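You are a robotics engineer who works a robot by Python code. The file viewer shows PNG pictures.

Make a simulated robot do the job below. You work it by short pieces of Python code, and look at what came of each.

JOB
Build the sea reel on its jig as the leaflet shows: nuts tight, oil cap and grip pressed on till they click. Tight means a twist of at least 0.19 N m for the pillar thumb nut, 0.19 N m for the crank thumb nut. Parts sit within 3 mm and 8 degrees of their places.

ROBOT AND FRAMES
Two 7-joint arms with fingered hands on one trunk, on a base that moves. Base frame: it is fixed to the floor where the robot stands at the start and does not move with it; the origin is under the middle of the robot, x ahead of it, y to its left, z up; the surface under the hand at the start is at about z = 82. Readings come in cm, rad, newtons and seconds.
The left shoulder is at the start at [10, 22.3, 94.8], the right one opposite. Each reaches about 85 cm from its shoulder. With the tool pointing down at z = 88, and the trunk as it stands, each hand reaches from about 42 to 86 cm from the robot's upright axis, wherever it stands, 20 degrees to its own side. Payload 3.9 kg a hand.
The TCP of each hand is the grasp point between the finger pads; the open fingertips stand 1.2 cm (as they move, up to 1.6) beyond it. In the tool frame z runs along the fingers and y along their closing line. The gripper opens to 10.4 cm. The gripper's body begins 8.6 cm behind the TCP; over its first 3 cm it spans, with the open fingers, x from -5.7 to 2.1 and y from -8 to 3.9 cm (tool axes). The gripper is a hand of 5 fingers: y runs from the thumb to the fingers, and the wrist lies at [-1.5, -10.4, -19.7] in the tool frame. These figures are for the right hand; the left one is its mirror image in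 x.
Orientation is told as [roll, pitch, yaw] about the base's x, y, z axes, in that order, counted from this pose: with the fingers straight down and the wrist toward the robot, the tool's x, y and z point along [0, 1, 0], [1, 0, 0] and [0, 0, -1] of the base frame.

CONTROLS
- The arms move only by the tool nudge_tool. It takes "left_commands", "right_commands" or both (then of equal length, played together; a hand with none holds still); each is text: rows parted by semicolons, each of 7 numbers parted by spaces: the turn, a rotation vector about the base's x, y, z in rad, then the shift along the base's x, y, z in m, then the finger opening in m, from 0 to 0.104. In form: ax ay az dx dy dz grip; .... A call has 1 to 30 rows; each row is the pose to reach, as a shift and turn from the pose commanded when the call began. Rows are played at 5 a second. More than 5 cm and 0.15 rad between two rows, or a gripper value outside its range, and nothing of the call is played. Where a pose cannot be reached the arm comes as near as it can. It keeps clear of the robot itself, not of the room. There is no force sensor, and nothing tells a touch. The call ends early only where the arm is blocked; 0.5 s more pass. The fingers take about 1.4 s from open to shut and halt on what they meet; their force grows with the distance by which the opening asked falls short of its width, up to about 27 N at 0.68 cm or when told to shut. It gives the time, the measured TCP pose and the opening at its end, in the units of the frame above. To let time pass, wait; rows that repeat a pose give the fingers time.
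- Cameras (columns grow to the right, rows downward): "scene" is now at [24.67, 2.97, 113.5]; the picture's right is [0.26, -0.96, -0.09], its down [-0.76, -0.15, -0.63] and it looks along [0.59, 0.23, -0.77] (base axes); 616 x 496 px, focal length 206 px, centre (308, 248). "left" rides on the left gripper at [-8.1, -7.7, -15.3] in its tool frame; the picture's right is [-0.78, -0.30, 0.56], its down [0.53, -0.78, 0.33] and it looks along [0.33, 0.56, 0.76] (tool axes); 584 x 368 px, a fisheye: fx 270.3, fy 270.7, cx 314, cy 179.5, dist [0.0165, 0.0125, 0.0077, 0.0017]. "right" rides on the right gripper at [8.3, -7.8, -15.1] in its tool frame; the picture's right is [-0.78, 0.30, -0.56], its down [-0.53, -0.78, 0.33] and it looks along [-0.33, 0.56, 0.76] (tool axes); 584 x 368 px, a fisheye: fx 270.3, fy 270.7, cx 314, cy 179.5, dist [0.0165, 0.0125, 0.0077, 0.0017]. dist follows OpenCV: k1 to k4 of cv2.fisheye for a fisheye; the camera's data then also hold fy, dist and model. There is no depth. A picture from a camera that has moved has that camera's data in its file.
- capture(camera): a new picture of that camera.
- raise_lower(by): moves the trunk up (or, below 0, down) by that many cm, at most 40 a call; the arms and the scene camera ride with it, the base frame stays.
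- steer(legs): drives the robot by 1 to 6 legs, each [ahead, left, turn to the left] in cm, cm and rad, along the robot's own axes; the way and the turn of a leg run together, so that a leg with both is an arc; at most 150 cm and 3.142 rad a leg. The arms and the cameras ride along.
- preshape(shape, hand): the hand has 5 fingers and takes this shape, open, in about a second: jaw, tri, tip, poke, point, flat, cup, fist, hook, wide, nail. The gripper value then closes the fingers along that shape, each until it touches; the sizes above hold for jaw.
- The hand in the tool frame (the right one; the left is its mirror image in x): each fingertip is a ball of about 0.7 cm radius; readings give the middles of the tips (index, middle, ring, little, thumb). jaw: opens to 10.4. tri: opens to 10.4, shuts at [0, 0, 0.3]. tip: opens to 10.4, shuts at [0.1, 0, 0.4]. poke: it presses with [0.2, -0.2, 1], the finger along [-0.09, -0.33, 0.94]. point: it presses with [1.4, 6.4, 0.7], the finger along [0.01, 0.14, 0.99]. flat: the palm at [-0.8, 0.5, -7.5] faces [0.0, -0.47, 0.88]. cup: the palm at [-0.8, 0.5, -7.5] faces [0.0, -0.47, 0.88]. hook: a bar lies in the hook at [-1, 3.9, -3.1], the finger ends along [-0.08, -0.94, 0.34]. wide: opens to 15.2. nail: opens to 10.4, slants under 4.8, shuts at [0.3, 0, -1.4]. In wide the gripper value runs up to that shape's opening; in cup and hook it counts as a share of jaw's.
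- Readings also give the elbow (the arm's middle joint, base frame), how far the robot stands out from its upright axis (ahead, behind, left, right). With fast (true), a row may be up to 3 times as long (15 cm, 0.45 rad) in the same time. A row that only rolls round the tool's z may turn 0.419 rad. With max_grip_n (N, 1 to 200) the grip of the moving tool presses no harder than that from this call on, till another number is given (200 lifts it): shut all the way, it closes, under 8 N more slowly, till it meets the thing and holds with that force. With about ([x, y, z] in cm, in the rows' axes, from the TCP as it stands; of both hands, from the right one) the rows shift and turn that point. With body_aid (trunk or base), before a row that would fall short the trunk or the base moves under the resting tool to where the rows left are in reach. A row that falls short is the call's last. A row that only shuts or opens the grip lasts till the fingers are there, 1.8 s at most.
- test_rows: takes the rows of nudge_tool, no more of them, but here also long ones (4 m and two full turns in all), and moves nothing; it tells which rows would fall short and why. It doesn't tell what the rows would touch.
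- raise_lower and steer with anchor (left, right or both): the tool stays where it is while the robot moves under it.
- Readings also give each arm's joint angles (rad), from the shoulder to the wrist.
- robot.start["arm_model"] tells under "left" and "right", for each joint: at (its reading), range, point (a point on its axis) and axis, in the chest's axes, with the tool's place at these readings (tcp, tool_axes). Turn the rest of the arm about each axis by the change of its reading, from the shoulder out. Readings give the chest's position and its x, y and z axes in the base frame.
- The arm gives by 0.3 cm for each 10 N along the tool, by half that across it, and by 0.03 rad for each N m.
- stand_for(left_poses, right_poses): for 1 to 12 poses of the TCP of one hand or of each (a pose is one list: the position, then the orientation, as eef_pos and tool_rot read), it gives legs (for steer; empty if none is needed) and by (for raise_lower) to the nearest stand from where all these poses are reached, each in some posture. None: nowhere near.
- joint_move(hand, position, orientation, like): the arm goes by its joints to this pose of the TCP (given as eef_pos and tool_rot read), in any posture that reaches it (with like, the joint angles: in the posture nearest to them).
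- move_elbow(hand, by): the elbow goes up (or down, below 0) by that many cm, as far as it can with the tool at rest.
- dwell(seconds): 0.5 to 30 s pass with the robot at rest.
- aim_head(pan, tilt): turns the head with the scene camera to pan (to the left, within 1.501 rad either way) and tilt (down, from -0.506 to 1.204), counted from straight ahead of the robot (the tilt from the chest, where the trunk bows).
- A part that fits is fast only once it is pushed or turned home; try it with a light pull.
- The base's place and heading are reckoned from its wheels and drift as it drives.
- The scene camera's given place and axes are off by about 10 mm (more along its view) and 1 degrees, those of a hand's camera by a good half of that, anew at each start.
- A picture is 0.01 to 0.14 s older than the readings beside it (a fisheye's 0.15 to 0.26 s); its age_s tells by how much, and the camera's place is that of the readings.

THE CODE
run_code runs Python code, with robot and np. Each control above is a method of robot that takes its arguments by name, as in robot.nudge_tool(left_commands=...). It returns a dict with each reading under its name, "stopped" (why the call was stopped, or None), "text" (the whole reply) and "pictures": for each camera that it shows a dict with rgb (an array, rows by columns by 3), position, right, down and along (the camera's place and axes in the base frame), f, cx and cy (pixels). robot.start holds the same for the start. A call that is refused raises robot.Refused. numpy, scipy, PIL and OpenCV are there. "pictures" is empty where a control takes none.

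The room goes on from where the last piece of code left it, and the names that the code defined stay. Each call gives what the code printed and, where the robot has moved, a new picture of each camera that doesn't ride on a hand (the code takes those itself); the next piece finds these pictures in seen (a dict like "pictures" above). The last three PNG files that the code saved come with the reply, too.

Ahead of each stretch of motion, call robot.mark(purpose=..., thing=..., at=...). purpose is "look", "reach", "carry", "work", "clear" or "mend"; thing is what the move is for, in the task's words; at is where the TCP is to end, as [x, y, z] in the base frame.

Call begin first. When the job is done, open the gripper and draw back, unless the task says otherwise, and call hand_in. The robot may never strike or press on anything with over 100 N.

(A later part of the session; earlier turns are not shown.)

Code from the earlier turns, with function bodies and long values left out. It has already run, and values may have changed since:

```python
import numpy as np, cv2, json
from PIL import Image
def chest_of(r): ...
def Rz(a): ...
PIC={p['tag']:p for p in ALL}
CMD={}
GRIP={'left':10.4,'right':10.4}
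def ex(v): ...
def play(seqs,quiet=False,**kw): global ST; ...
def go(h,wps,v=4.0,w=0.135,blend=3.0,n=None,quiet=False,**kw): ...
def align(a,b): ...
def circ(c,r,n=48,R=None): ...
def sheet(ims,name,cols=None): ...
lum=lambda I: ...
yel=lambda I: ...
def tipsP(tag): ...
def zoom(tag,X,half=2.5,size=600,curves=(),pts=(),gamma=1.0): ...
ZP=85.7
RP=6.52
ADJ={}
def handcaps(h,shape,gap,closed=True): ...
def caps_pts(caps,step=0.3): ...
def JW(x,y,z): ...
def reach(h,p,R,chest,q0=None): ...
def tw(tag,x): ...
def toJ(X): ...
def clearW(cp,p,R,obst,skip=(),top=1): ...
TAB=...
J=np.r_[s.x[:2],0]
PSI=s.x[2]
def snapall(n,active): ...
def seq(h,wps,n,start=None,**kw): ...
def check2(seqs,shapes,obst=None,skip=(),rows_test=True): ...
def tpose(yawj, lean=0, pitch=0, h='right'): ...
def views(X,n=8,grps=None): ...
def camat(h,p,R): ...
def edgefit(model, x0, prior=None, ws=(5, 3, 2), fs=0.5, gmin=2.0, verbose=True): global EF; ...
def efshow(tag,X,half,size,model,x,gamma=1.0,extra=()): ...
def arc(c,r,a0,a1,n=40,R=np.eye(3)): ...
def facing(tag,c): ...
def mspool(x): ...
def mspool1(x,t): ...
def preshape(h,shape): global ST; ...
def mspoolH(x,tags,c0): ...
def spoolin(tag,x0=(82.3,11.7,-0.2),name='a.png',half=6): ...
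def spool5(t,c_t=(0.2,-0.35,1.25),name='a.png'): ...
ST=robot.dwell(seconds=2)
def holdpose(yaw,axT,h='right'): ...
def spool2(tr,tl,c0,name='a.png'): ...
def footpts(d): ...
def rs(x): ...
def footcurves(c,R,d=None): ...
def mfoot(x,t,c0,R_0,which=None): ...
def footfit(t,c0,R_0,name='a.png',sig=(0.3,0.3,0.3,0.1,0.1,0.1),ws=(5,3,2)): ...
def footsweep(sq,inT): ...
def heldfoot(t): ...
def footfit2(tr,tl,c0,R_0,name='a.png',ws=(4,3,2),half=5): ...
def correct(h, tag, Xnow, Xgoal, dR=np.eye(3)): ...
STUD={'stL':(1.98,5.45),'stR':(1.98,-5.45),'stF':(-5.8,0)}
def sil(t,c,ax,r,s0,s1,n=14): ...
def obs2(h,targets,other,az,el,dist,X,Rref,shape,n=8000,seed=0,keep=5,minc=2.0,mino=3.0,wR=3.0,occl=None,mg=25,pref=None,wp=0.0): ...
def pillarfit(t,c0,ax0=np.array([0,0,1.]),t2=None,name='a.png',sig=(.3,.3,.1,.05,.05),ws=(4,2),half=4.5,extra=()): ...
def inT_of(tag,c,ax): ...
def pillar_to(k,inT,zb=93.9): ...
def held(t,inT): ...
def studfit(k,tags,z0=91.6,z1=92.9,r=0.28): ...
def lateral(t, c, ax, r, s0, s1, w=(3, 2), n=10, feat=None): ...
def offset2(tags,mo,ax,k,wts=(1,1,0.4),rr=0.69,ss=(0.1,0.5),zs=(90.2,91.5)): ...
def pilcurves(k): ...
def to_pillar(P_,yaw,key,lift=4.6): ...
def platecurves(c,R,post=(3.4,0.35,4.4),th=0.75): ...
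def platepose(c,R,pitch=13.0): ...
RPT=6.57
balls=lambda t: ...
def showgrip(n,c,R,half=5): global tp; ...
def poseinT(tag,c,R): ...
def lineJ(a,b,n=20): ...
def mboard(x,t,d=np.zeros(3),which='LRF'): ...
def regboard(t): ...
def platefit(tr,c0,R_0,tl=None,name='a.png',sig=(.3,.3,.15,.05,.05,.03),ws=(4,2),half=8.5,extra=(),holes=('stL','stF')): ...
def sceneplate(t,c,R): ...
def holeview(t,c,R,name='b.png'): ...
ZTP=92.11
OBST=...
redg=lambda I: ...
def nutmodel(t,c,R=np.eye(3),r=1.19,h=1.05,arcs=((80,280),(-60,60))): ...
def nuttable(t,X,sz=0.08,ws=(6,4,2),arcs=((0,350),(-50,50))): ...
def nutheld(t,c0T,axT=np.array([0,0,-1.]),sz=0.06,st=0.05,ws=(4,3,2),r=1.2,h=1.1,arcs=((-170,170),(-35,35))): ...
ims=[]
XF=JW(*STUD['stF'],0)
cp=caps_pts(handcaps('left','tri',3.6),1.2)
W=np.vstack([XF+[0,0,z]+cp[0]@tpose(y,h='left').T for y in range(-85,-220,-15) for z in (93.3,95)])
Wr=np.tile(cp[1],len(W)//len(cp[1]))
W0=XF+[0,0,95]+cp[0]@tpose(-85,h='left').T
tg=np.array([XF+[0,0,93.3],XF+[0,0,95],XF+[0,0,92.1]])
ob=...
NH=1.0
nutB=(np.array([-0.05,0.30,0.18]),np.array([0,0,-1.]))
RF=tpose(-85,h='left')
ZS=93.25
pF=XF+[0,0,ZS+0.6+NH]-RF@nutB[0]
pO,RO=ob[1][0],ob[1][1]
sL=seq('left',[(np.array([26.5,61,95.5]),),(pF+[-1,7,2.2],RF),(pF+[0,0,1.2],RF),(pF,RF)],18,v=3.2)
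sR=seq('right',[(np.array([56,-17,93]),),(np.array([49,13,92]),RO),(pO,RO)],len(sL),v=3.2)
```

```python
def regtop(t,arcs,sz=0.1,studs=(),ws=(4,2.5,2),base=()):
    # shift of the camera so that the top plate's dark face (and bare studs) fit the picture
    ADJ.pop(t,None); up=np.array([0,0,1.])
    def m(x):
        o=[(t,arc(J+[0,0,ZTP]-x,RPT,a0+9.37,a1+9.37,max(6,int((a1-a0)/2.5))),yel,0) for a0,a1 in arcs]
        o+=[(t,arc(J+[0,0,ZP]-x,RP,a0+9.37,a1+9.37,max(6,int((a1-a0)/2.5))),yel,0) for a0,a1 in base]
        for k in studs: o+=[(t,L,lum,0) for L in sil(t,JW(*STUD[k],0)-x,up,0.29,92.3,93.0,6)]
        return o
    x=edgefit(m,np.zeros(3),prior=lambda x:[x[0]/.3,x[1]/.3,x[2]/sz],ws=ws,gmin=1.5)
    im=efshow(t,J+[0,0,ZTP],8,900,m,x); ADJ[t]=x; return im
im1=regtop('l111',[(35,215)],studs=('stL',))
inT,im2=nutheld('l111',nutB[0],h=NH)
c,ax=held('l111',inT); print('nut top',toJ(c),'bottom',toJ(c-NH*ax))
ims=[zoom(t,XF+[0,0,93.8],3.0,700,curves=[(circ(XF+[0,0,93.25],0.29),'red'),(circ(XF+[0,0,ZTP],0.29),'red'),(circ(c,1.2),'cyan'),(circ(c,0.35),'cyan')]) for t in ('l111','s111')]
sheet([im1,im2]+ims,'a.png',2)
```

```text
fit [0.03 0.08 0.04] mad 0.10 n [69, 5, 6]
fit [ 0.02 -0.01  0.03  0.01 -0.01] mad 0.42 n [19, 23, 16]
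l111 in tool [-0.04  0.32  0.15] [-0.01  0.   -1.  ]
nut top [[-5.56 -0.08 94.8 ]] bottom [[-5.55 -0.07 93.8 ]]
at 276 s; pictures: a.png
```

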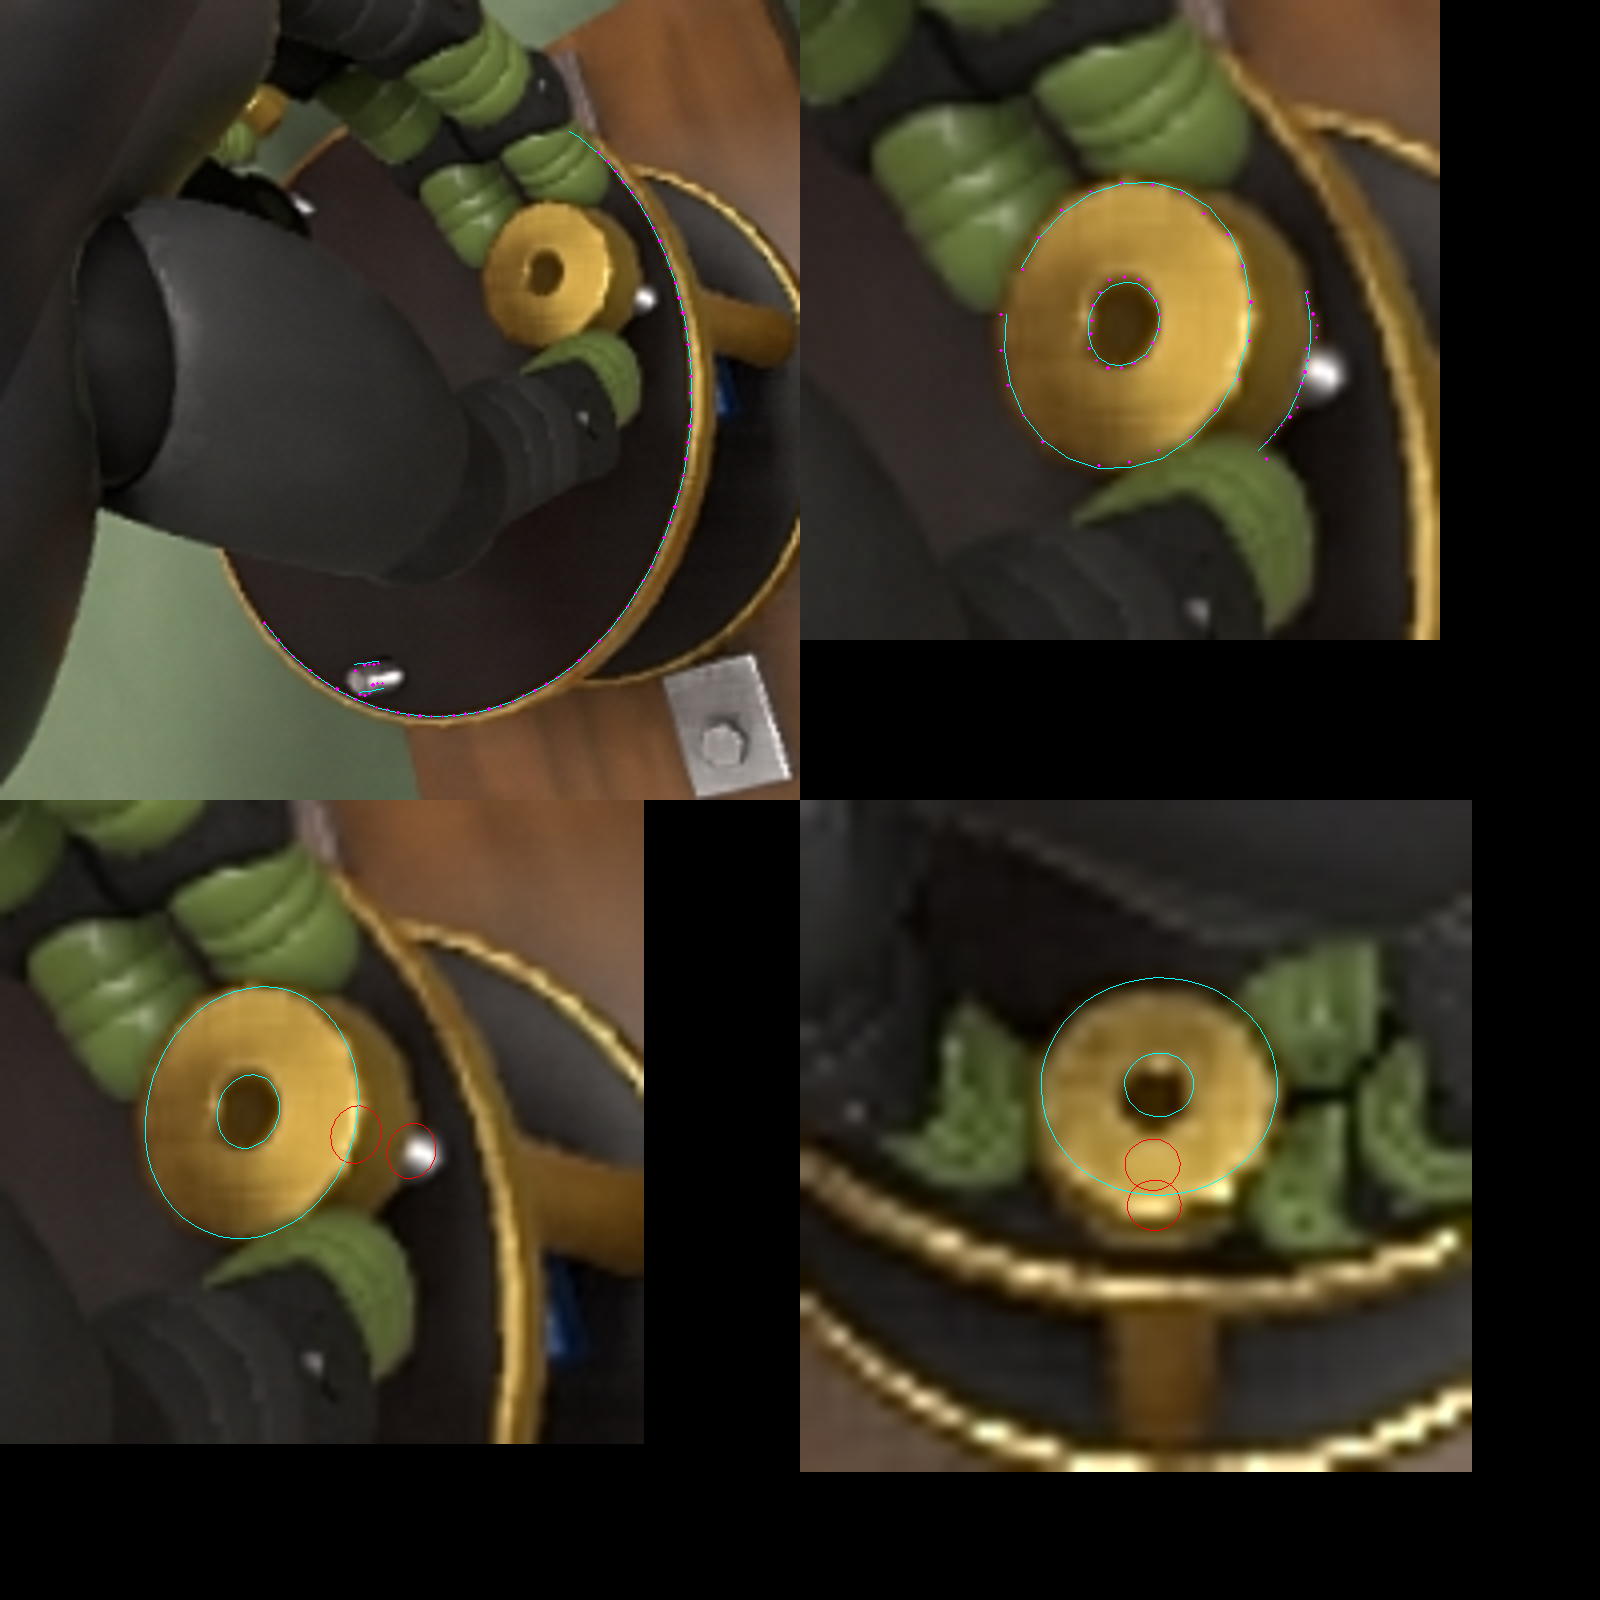

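```python
def rimreg(t,arcs,rr=6.68,ws=(2.5,1.5)):
    # scene picture: middle of the bright rim line
    ADJ.pop(t,None)
    m=lambda x:[(t,arc(J+[0,0,ZTP]-np.r_[x[:2],0],x[2],a0+9.37,a1+9.37,max(6,int((a1-a0)/3))),yel,1) for a0,a1 in arcs]
    x=edgefit(m,[0,0,6.55],prior=lambda x:[x[0]/.5,x[1]/.5,(x[2]-6.55)/.03],ws=ws); im=efshow(t,J+[0,0,ZTP],8,800,m,x); ADJ[t]=np.r_[x[:2],0]; return im
def nutscene(t,c):
    m=lambda x:[(t,circ(c+np.r_[x[:2],0],0.35,12),lum,1),(t,arc(c+np.r_[x[:2],0],x[2],-70,80,16),yel,-1)]
    x=edgefit(m,[0,0,1.2],prior=lambda x:[x[0]/.5,x[1]/.5,(x[2]-1.2)/.03],ws=(2,1.5)); print(t,'nut',toJ(c+np.r_[x[:2],0])); return efshow(t,c,3,700,m,x)
i1=rimreg('s111',[(100,320)]); i2=nutscene('s111',c)
i3=regtop('r111',[(-170,-30)],studs=('stF','stR'))
i4=zoom('r111',XF+[0,0,93.8],3.0,700,curves=[(circ(XF+[0,0,93.25],0.29),'red'),(circ(XF+[0,0,ZTP],0.29),'red'),(circ(c,1.2),'cyan'),(circ(c-[0,0,NH],1.2),'cyan')],pts=[(tipsP('l111')[[0,1,4]]+ADJ['l111'],'yellow')],gamma=0.7)
sheet([i1,i2,i3,i4],'a.png',2)
```

```text
fit [0.06 0.07 6.51] mad 0.16 n [65]
fit [-0.12  0.08  1.21] mad 0.13 n [13, 16]
s111 nut [[-5.67  0.03 94.8 ]]
fit [ 0.01  0.09 -0.01] mad 0.20 n [56, 0, 5, 6, 6]
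at 276 s; pictures: a.png
```

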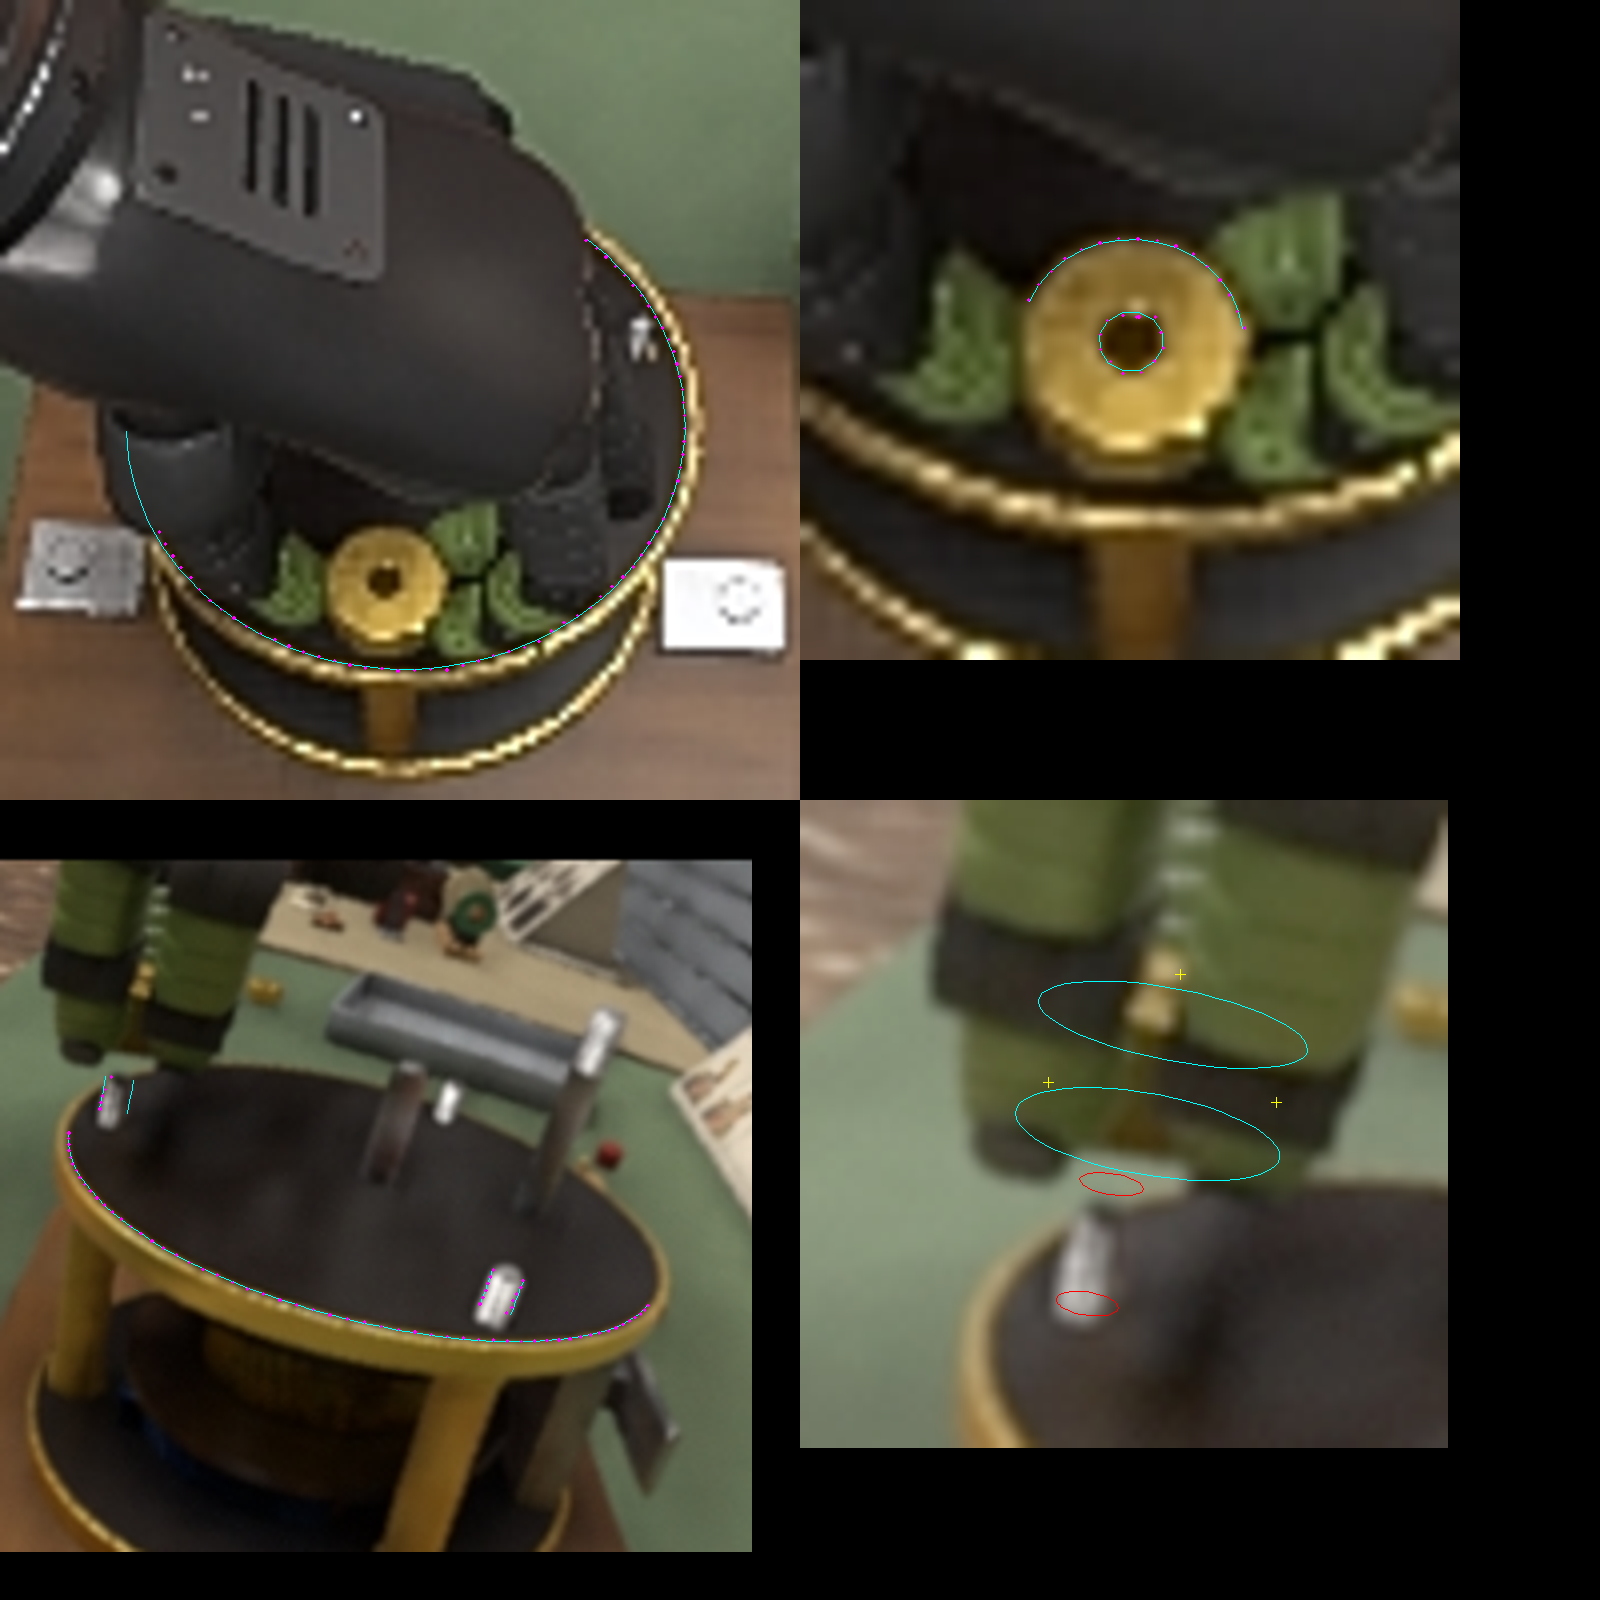

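```python
p=CMD['left'][0]+Rz(PSI)@np.array([-0.21,0.03,-0.4])
robot.mark(purpose='carry',thing='pillar thumb nut',at=[float(x) for x in p])
go('left',[(p,)],n=2)
snapall(112,'left')
def nutF(n,arcsL=[(35,215)],c0=None):
    t='l%d'%n; im1=regtop(t,arcsL,studs=())
    inT,im2=nutheld(t,nutB[0] if c0 is None else c0,h=NH); c,ax=held(t,inT); print('nut top',toJ(c),'bottom',toJ(c-NH*ax))
    rimreg('s%d'%n,[(130,320)]); i2=nutscene('s%d'%n,c)
    regtop('r%d'%n,[(-170,-30)],studs=('stR',))
    i4=zoom('r%d'%n,XF+[0,0,93.3],3.0,700,curves=[(circ(XF+[0,0,ZTP],0.29),'red'),(np.array([XF+[0,0,92],XF+[0,0,96]]),'red')],gamma=0.7)
    sheet([im2,i2,i4],'a.png',3); return c,inT
c,inT=nutF(112)
```

```text
left t=277.5 pos [31.47 32.93 94.67] err [0.16 0.08 0.04] rerr [-0.18  0.01 -0.4 ] gap 2.16
fit [ 0.04 -0.07 -0.09] mad 0.11 n [66]
fit [ 0.02 -0.02  0.03  0.01 -0.01] mad 0.39 n [19, 23, 13]
l112 in tool [-0.04  0.33  0.15] [-0.01  0.01 -1.  ]
nut top [[-5.82 -0.04 94.35]] bottom [[-5.81 -0.04 93.35]]
fit [0.07 0.03 6.53] mad 0.20 n [51]
fit [-0.06  0.04  1.21] mad 0.08 n [13, 16]
s112 nut [[-5.87  0.01 94.35]]
fit [-0.02  0.15  0.02] mad 0.16 n [56, 6, 6]
at 277 s; pictures: scene
```

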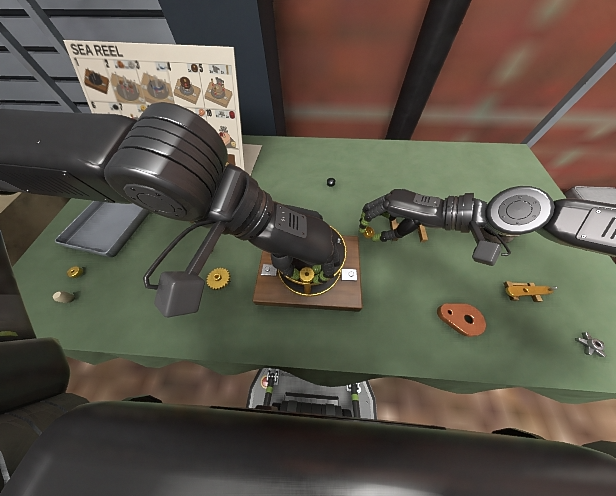

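```python
p=CMD['left'][0]+np.array([0,0,-0.6])
robot.mark(purpose='carry',thing='pillar thumb nut',at=[float(x) for x in p])
go('left',[(p,)],n=4)
snapall(113,'left'); print(ST['left_fingertips'])
c,inT=nutF(113)
```

```text
left t=278.7 pos [31.34 32.77 94.19] err [ 0.03 -0.08  0.16] rerr [-0.26 -0.13 -0.29] gap 2.17
[[-0.9, 1.83, 0.43], [0.98, 1.67, 0.28], [2.56, -0.46, -6.56], [3.65, -0.53, -7.03], [-0.14, -1.65, 0.2]]
fit [ 0.03  0.1  -0.04] mad 0.07 n [59]
fit [ 0.   -0.06  0.05  0.01 -0.08] mad 0.44 n [19, 23, 12]
l113 in tool [-0.06  0.35  0.13] [-0.07 -0.01 -1.  ]
nut top [[-5.94 -0.07 94.02]] bottom [[-5.86 -0.08 93.02]]
fit [0.05 0.03 6.53] mad 0.20 n [42]
fit [-0.1   0.07  1.22] mad 0.21 n [13, 16]
s113 nut [[-6.02  0.01 94.02]]
fit [-0.03  0.19  0.  ] mad 0.15 n [56, 6, 6]
at 279 s; pictures: scene
```

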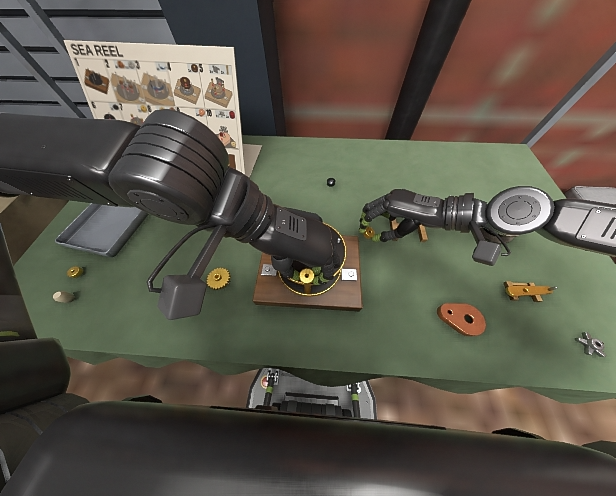

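View /workdir/runs/start0/a.png

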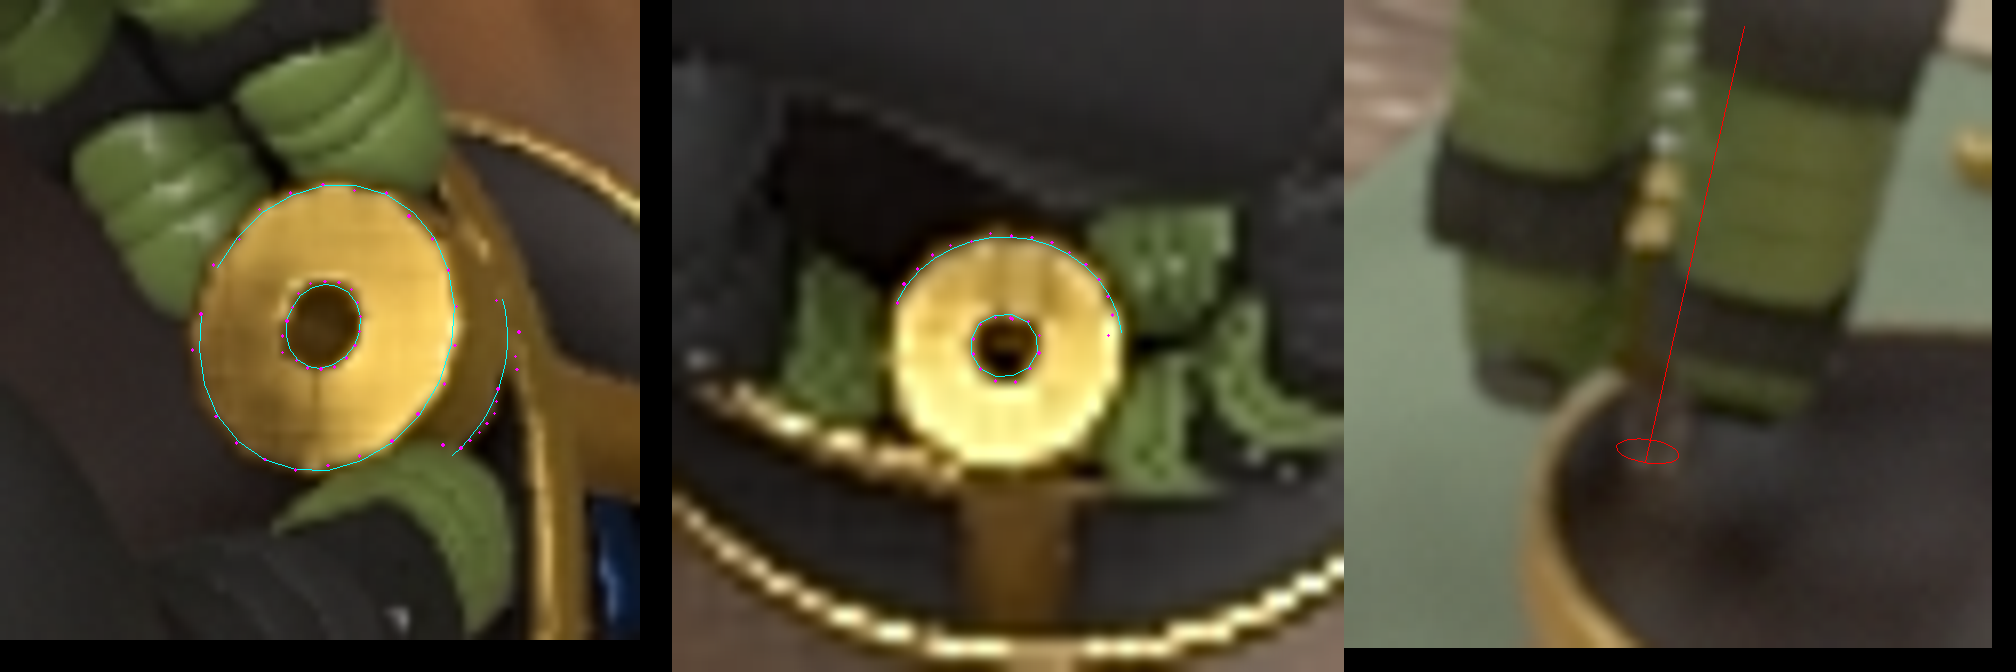

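```python
p=CMD['left'][0]+Rz(PSI)@np.array([0.18,0.03,0.03])
robot.mark(purpose='carry',thing='pillar thumb nut',at=[float(x) for x in p])
go('left',[(p,)],n=2)
snapall(114,'left'); print(ST['left_fingertips'],ST['left_joint angles'])
c,inT=nutF(114)
```

```text
left t=279.6 pos [31.47 32.92 94.04] err [-0.01  0.01 -0.02] rerr [-0.19  0.07 -0.29] gap 2.2
[[-0.9, 1.83, 0.43], [0.98, 1.67, 0.28], [2.56, -0.46, -6.56], [3.65, -0.53, -7.03], [-0.14, -1.65, 0.2]] [1.941, 0.77, -1.484, 2.433, 1.723, -0.969, 0.227]
fit [-0.   -0.06  0.  ] mad 0.10 n [65]
fit [-0.02 -0.04  0.05 -0.   -0.07] mad 0.39 n [19, 24, 10]
l114 in tool [-0.08  0.34  0.13] [-0.07 -0.02 -1.  ]
nut top [[-5.8  -0.03 93.97]] bottom [[-5.73 -0.04 92.97]]
fit [0.04 0.01 6.53] mad 0.24 n [46]
fit [-0.07  0.05  1.22] mad 0.16 n [13, 16]
s114 nut [[-5.85  0.03 93.97]]
fit [-0.06  0.15  0.05] mad 0.17 n [56, 5, 6]
at 280 s; pictures: scene
```

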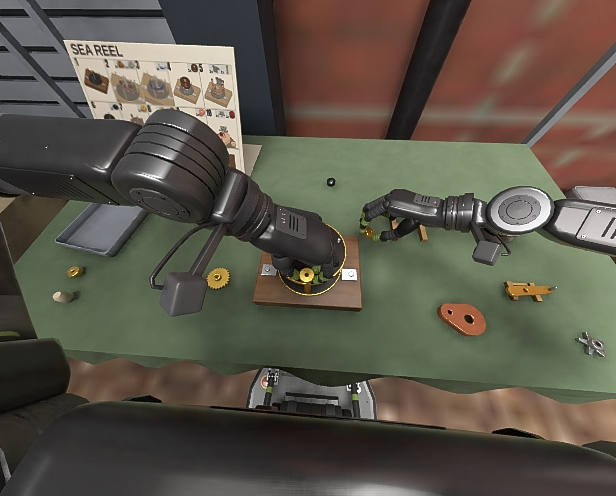

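View /workdir/runs/start0/a.png

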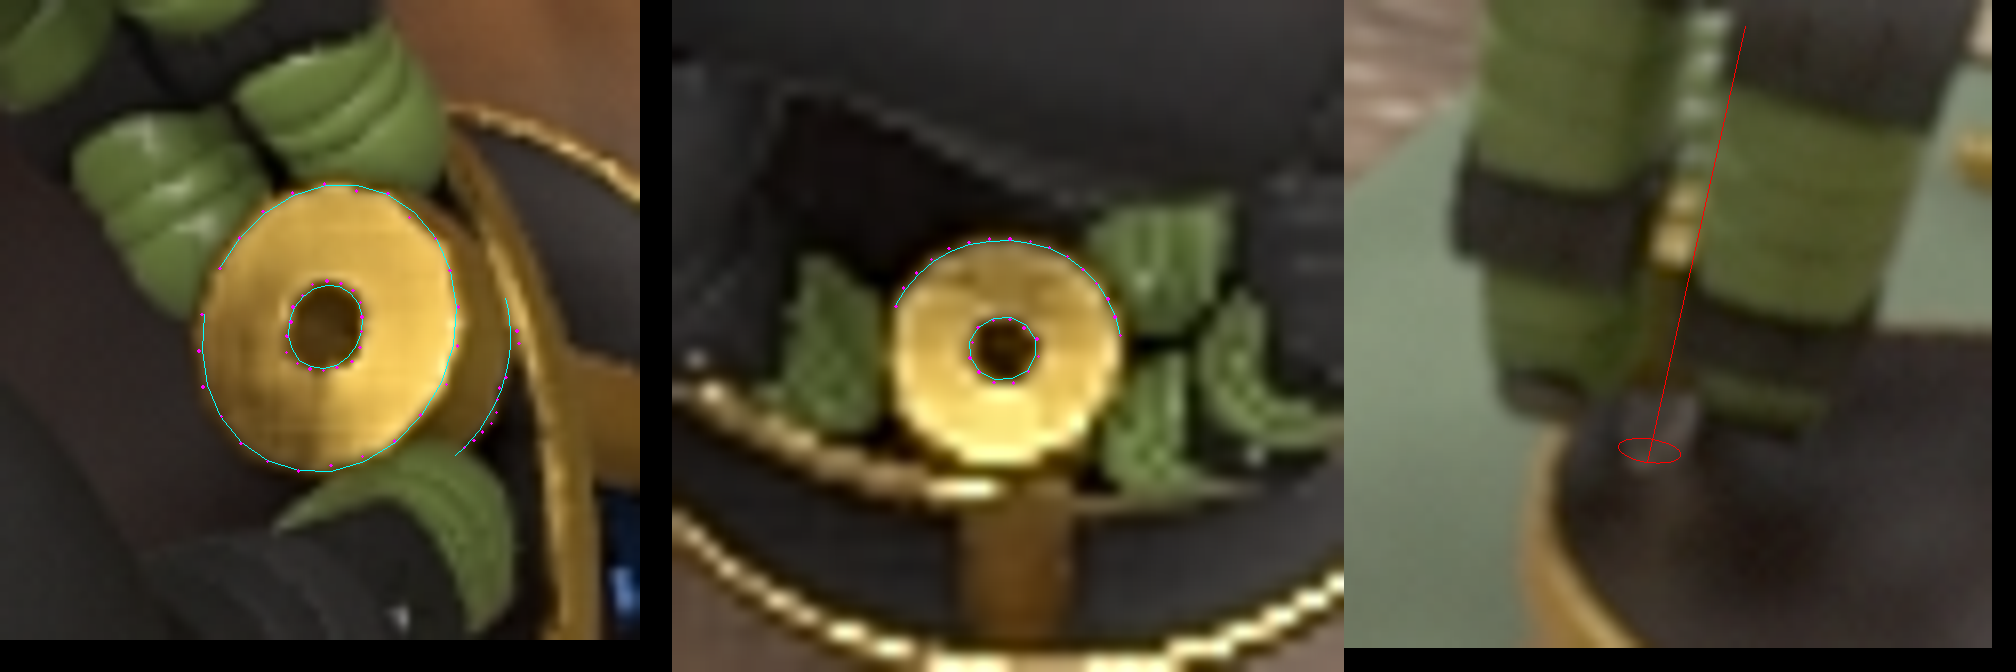

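```python
p=CMD['left'][0]+Rz(PSI)@np.array([0.0,0.0,-0.35])
robot.mark(purpose='carry',thing='pillar thumb nut',at=[float(x) for x in p])
go('left',[(p,)],n=3)
snapall(115,'left'); print(ST['left_fingertips'],ST['left_joint angles'])
c,inT=nutF(115)
```

```text
left t=280.7 pos [31.51 32.85 93.76] err [ 0.03 -0.06  0.05] rerr [-0.29 -0.02 -0.18] gap 2.2
[[-0.9, 1.83, 0.43], [0.83, 1.82, 0.35], [2.56, -0.46, -6.56], [3.65, -0.53, -7.03], [-0.05, -1.53, 0.15]] [1.934, 0.771, -1.489, 2.438, 1.707, -0.965, 0.23]
fit [0.05 0.1  0.03] mad 0.09 n [59]
fit [ 0.07 -0.06  0.07  0.01 -0.02] mad 0.42 n [19, 24, 11]
l115 in tool [0.   0.37 0.11] [-0.03  0.01 -1.  ]
nut top [[-5.63 -0.05 93.62]] bottom [[-5.61 -0.04 92.62]]
fit [0.04 0.02 6.53] mad 0.22 n [43]
fit [-0.09  0.04  1.21] mad 0.20 n [13, 16]
s115 nut [[-5.71  0.01 93.62]]
fit [0.   0.16 0.03] mad 0.16 n [56, 6, 6]
at 281 s; pictures: scene
```

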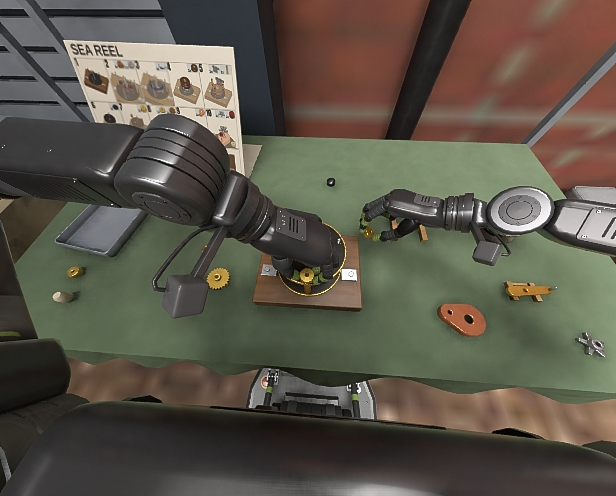

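View /workdir/runs/start0/a.png

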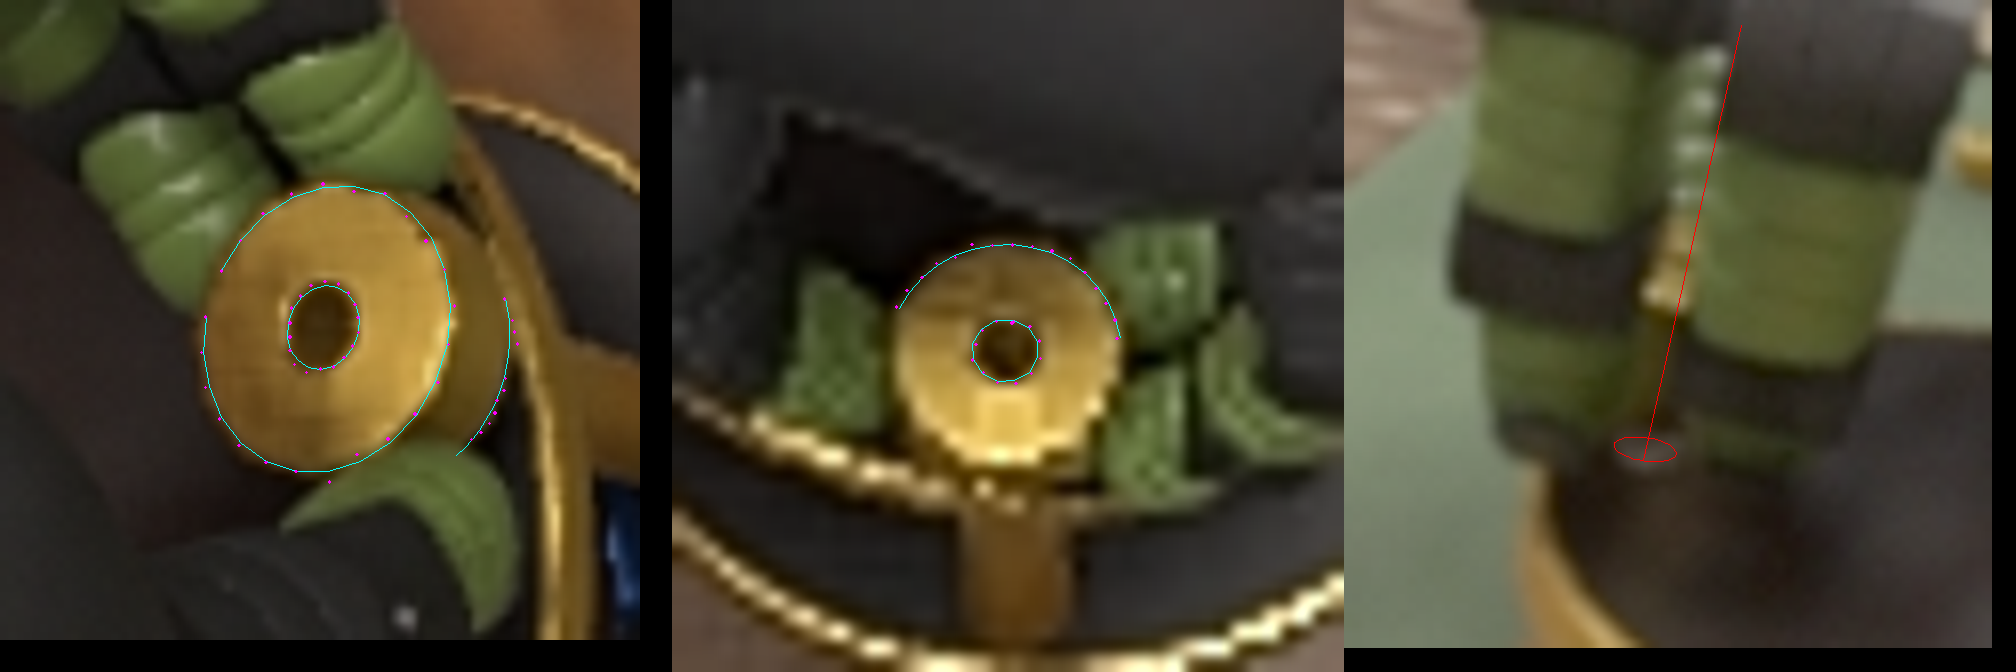

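```python
p=CMD['left'][0]+Rz(PSI)@np.array([-0.05,0.0,-0.3])
robot.mark(purpose='carry',thing='pillar thumb nut',at=[float(x) for x in p])
go('left',[(p,)],n=3)
snapall(116,'left'); print(ST['left_fingertips'],ST['left_joint angles'])
c,inT=nutF(116)
```

```text
left t=281.6 pos [31.61 32.83 93.57] err [ 0.18 -0.07  0.16] rerr [-0.18 -0.22 -0.18] gap 2.18
[[-0.9, 1.83, 0.43], [0.89, 1.7, 0.23], [2.56, -0.46, -6.56], [3.65, -0.53, -7.03], [-0.05, -1.53, 0.15]] [1.93, 0.771, -1.491, 2.44, 1.698, -0.963, 0.234]
fit [0.03 0.   0.03] mad 0.13 n [62]
fit [ 0.15 -0.07  0.07  0.01 -0.04] mad 0.43 n [19, 24, 10]
l116 in tool [0.08 0.4  0.11] [-0.04  0.   -1.  ]
nut top [[-5.52 -0.08 93.45]] bottom [[-5.48 -0.08 92.45]]
fit [0.05 0.02 6.53] mad 0.26 n [43]
fit [-0.14  0.08  1.21] mad 0.17 n [13, 16]
s116 nut [[-5.64  0.03 93.45]]
fit [0.01 0.19 0.03] mad 0.18 n [56, 6, 6]
at 282 s; pictures: scene
```

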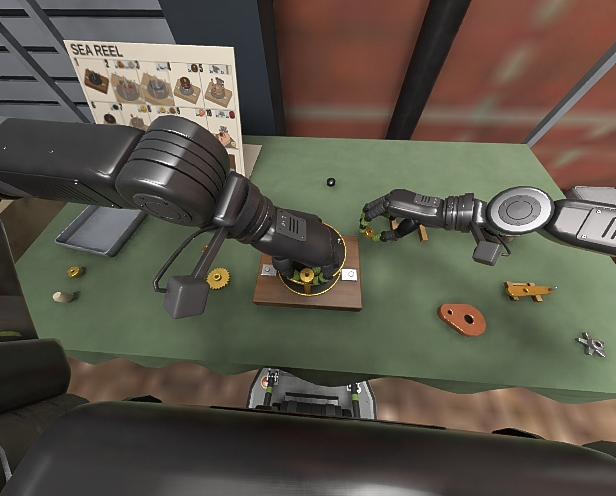

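View /workdir/runs/start0/a.png

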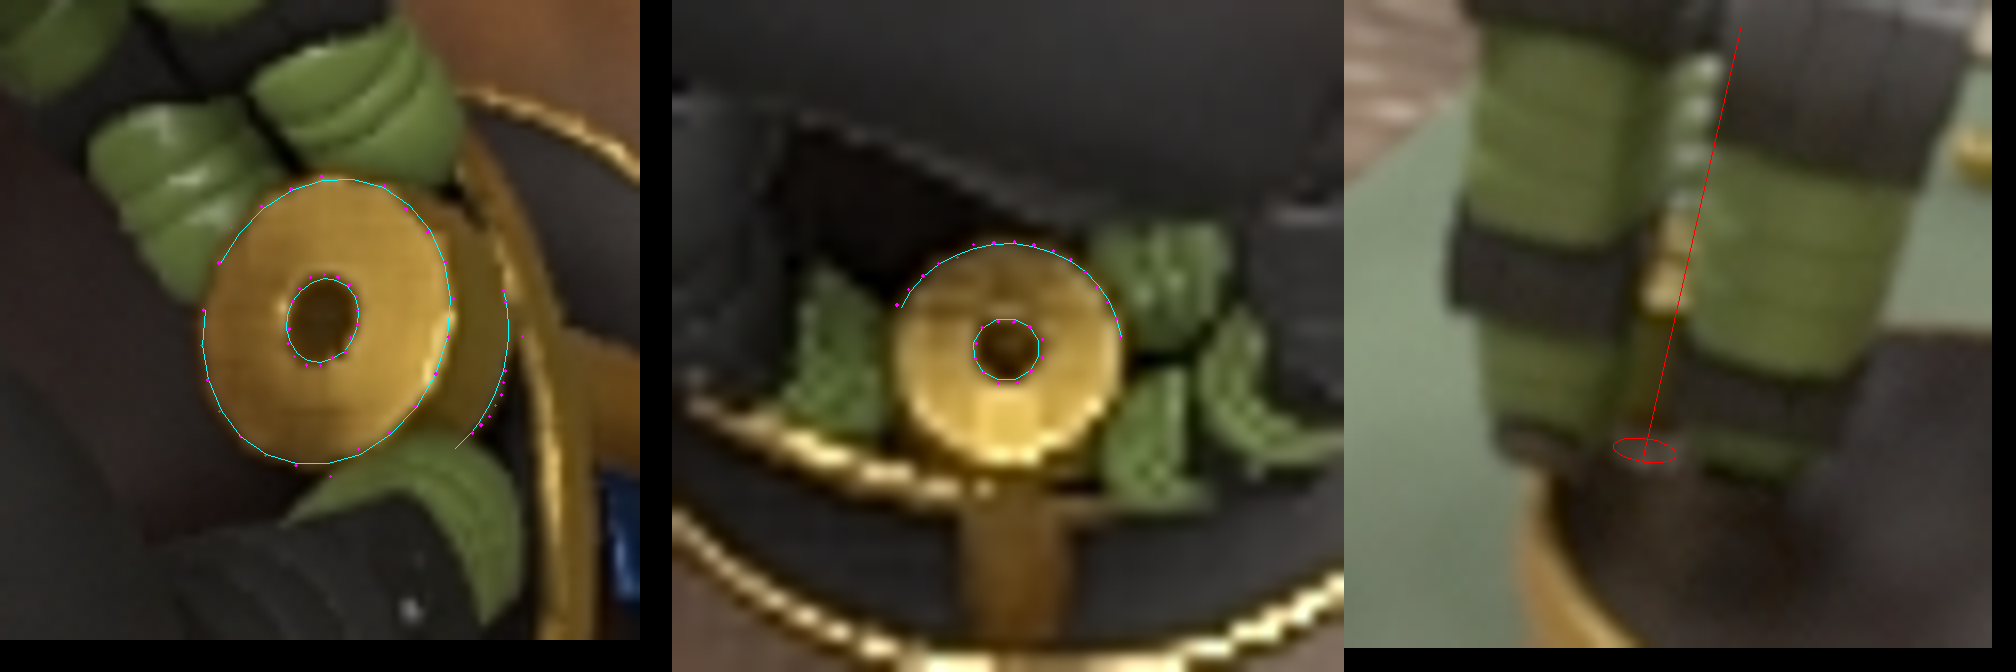

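```python
def yawof(h,R=None):
    R=CMD[h][1] if R is None else R; y=R[:,1]; return np.degrees(np.arctan2(y[1],y[0])-PSI)
def stroke(h,X,dang,dz=0,g0=None,g1=None,w=0.135,start=None,cT=None):
    # rows that turn the hand by dang (deg, + = anticlockwise) about the upright axis through X
    p0,R_0,g=start if start is not None else (CMD[h][0],CMD[h][1],GRIP[h]); g0=g if g0 is None else g0; g1=g0 if g1 is None else g1
    n=int(np.ceil(abs(np.radians(dang))/w+0.8)); wt=np.ones(n); wt[0]=0.6; wt[-1]=0.6; cs=np.cumsum(wt)/wt.sum(); X=np.r_[X[:2],p0[2]]
    return [(X+Rz(np.radians(dang)*a)@(p0-X)+[0,0,dz*a],Rz(np.radians(dang)*a)@R_0,g0+(g1-g0)*a) for a in cs]
AX=CMD['left'][0]+CMD['left'][1]@np.array([-0.02,0.33,0]); print('axis cmd',toJ(AX),yawof('left'))
s=stroke('left',AX,-130,-0.05)
check2({'left':s},{'left':('tri',2.2),'right':('tri',2.2)},skip=('stF','top'))
for y in (-85,-150,-215):
    R=tpose(y,h='left'); print(y,reach('left',XF+[0,0,93.4],R,chest_of(ST)), clearW(caps_pts(handcaps('left','tri',3.6),0.5),XF+[0,0,93.4],R,OBST,('top',))[0])
```

```text
axis cmd [[-5.85  0.03 93.41]] -85.0
18 rows {'left': (1.01, 'pilF', 'itip', 16), 'right': (99,), 'both': (12.0, 16)}
every row is in reach
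-85 (array([ 1.92,  0.77, -1.5 ,  2.43,  1.69, -0.96,  0.24]), np.float64(0.0037143105699036154)) (1.44, 'stF', 'ttip')
-150 (array([ 1.75,  0.5 , -1.39,  2.04,  2.25, -1.42, -1.07]), np.float64(0.0016978676068209553)) (1.44, 'stF', 'ttip')
-215 (array([ 1.75,  0.15, -1.39,  1.86,  2.28, -1.98, -1.85]), np.float64(4.5582344804327314e-05)) (1.44, 'stF', 'ttip')
at 282 s; pictures: scene
```

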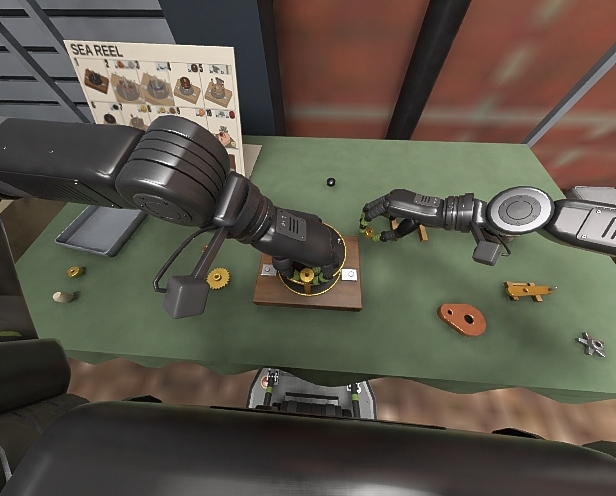

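```python
robot.mark(purpose='work',thing='pillar thumb nut',at=[float(x) for x in s[-1][0]])
play({'left':s},max_grip_n=10)
snapall(117,'left'); print(ST['left_fingertips'],ST['left_joint angles'])
def nutview(n,X,tags=None,half=3.0):
    tags=tags or ['l%d'%n,'s%d'%n,'r%d'%n]
    return [zoom(t,X,half,660,gamma=0.8) for t in tags]
sheet(nutview(116,XF+[0,0,93.3])+nutview(117,XF+[0,0,93.3]),'a.png',3)
```

```text
left t=285.7 pos [31.8  32.31 93.48] err [ 0.02 -0.11  0.12] rerr [ 0.1   0.08 -0.13] gap 2.2
[[-0.81, 1.75, 0.45], [0.99, 1.67, 0.44], [2.56, -0.46, -6.56], [3.65, -0.53, -7.03], [-0.05, -1.53, 0.15]] [1.901, 0.157, -1.545, 1.847, 2.349, -1.861, -1.972]
at 286 s; pictures: scene, a.png
```

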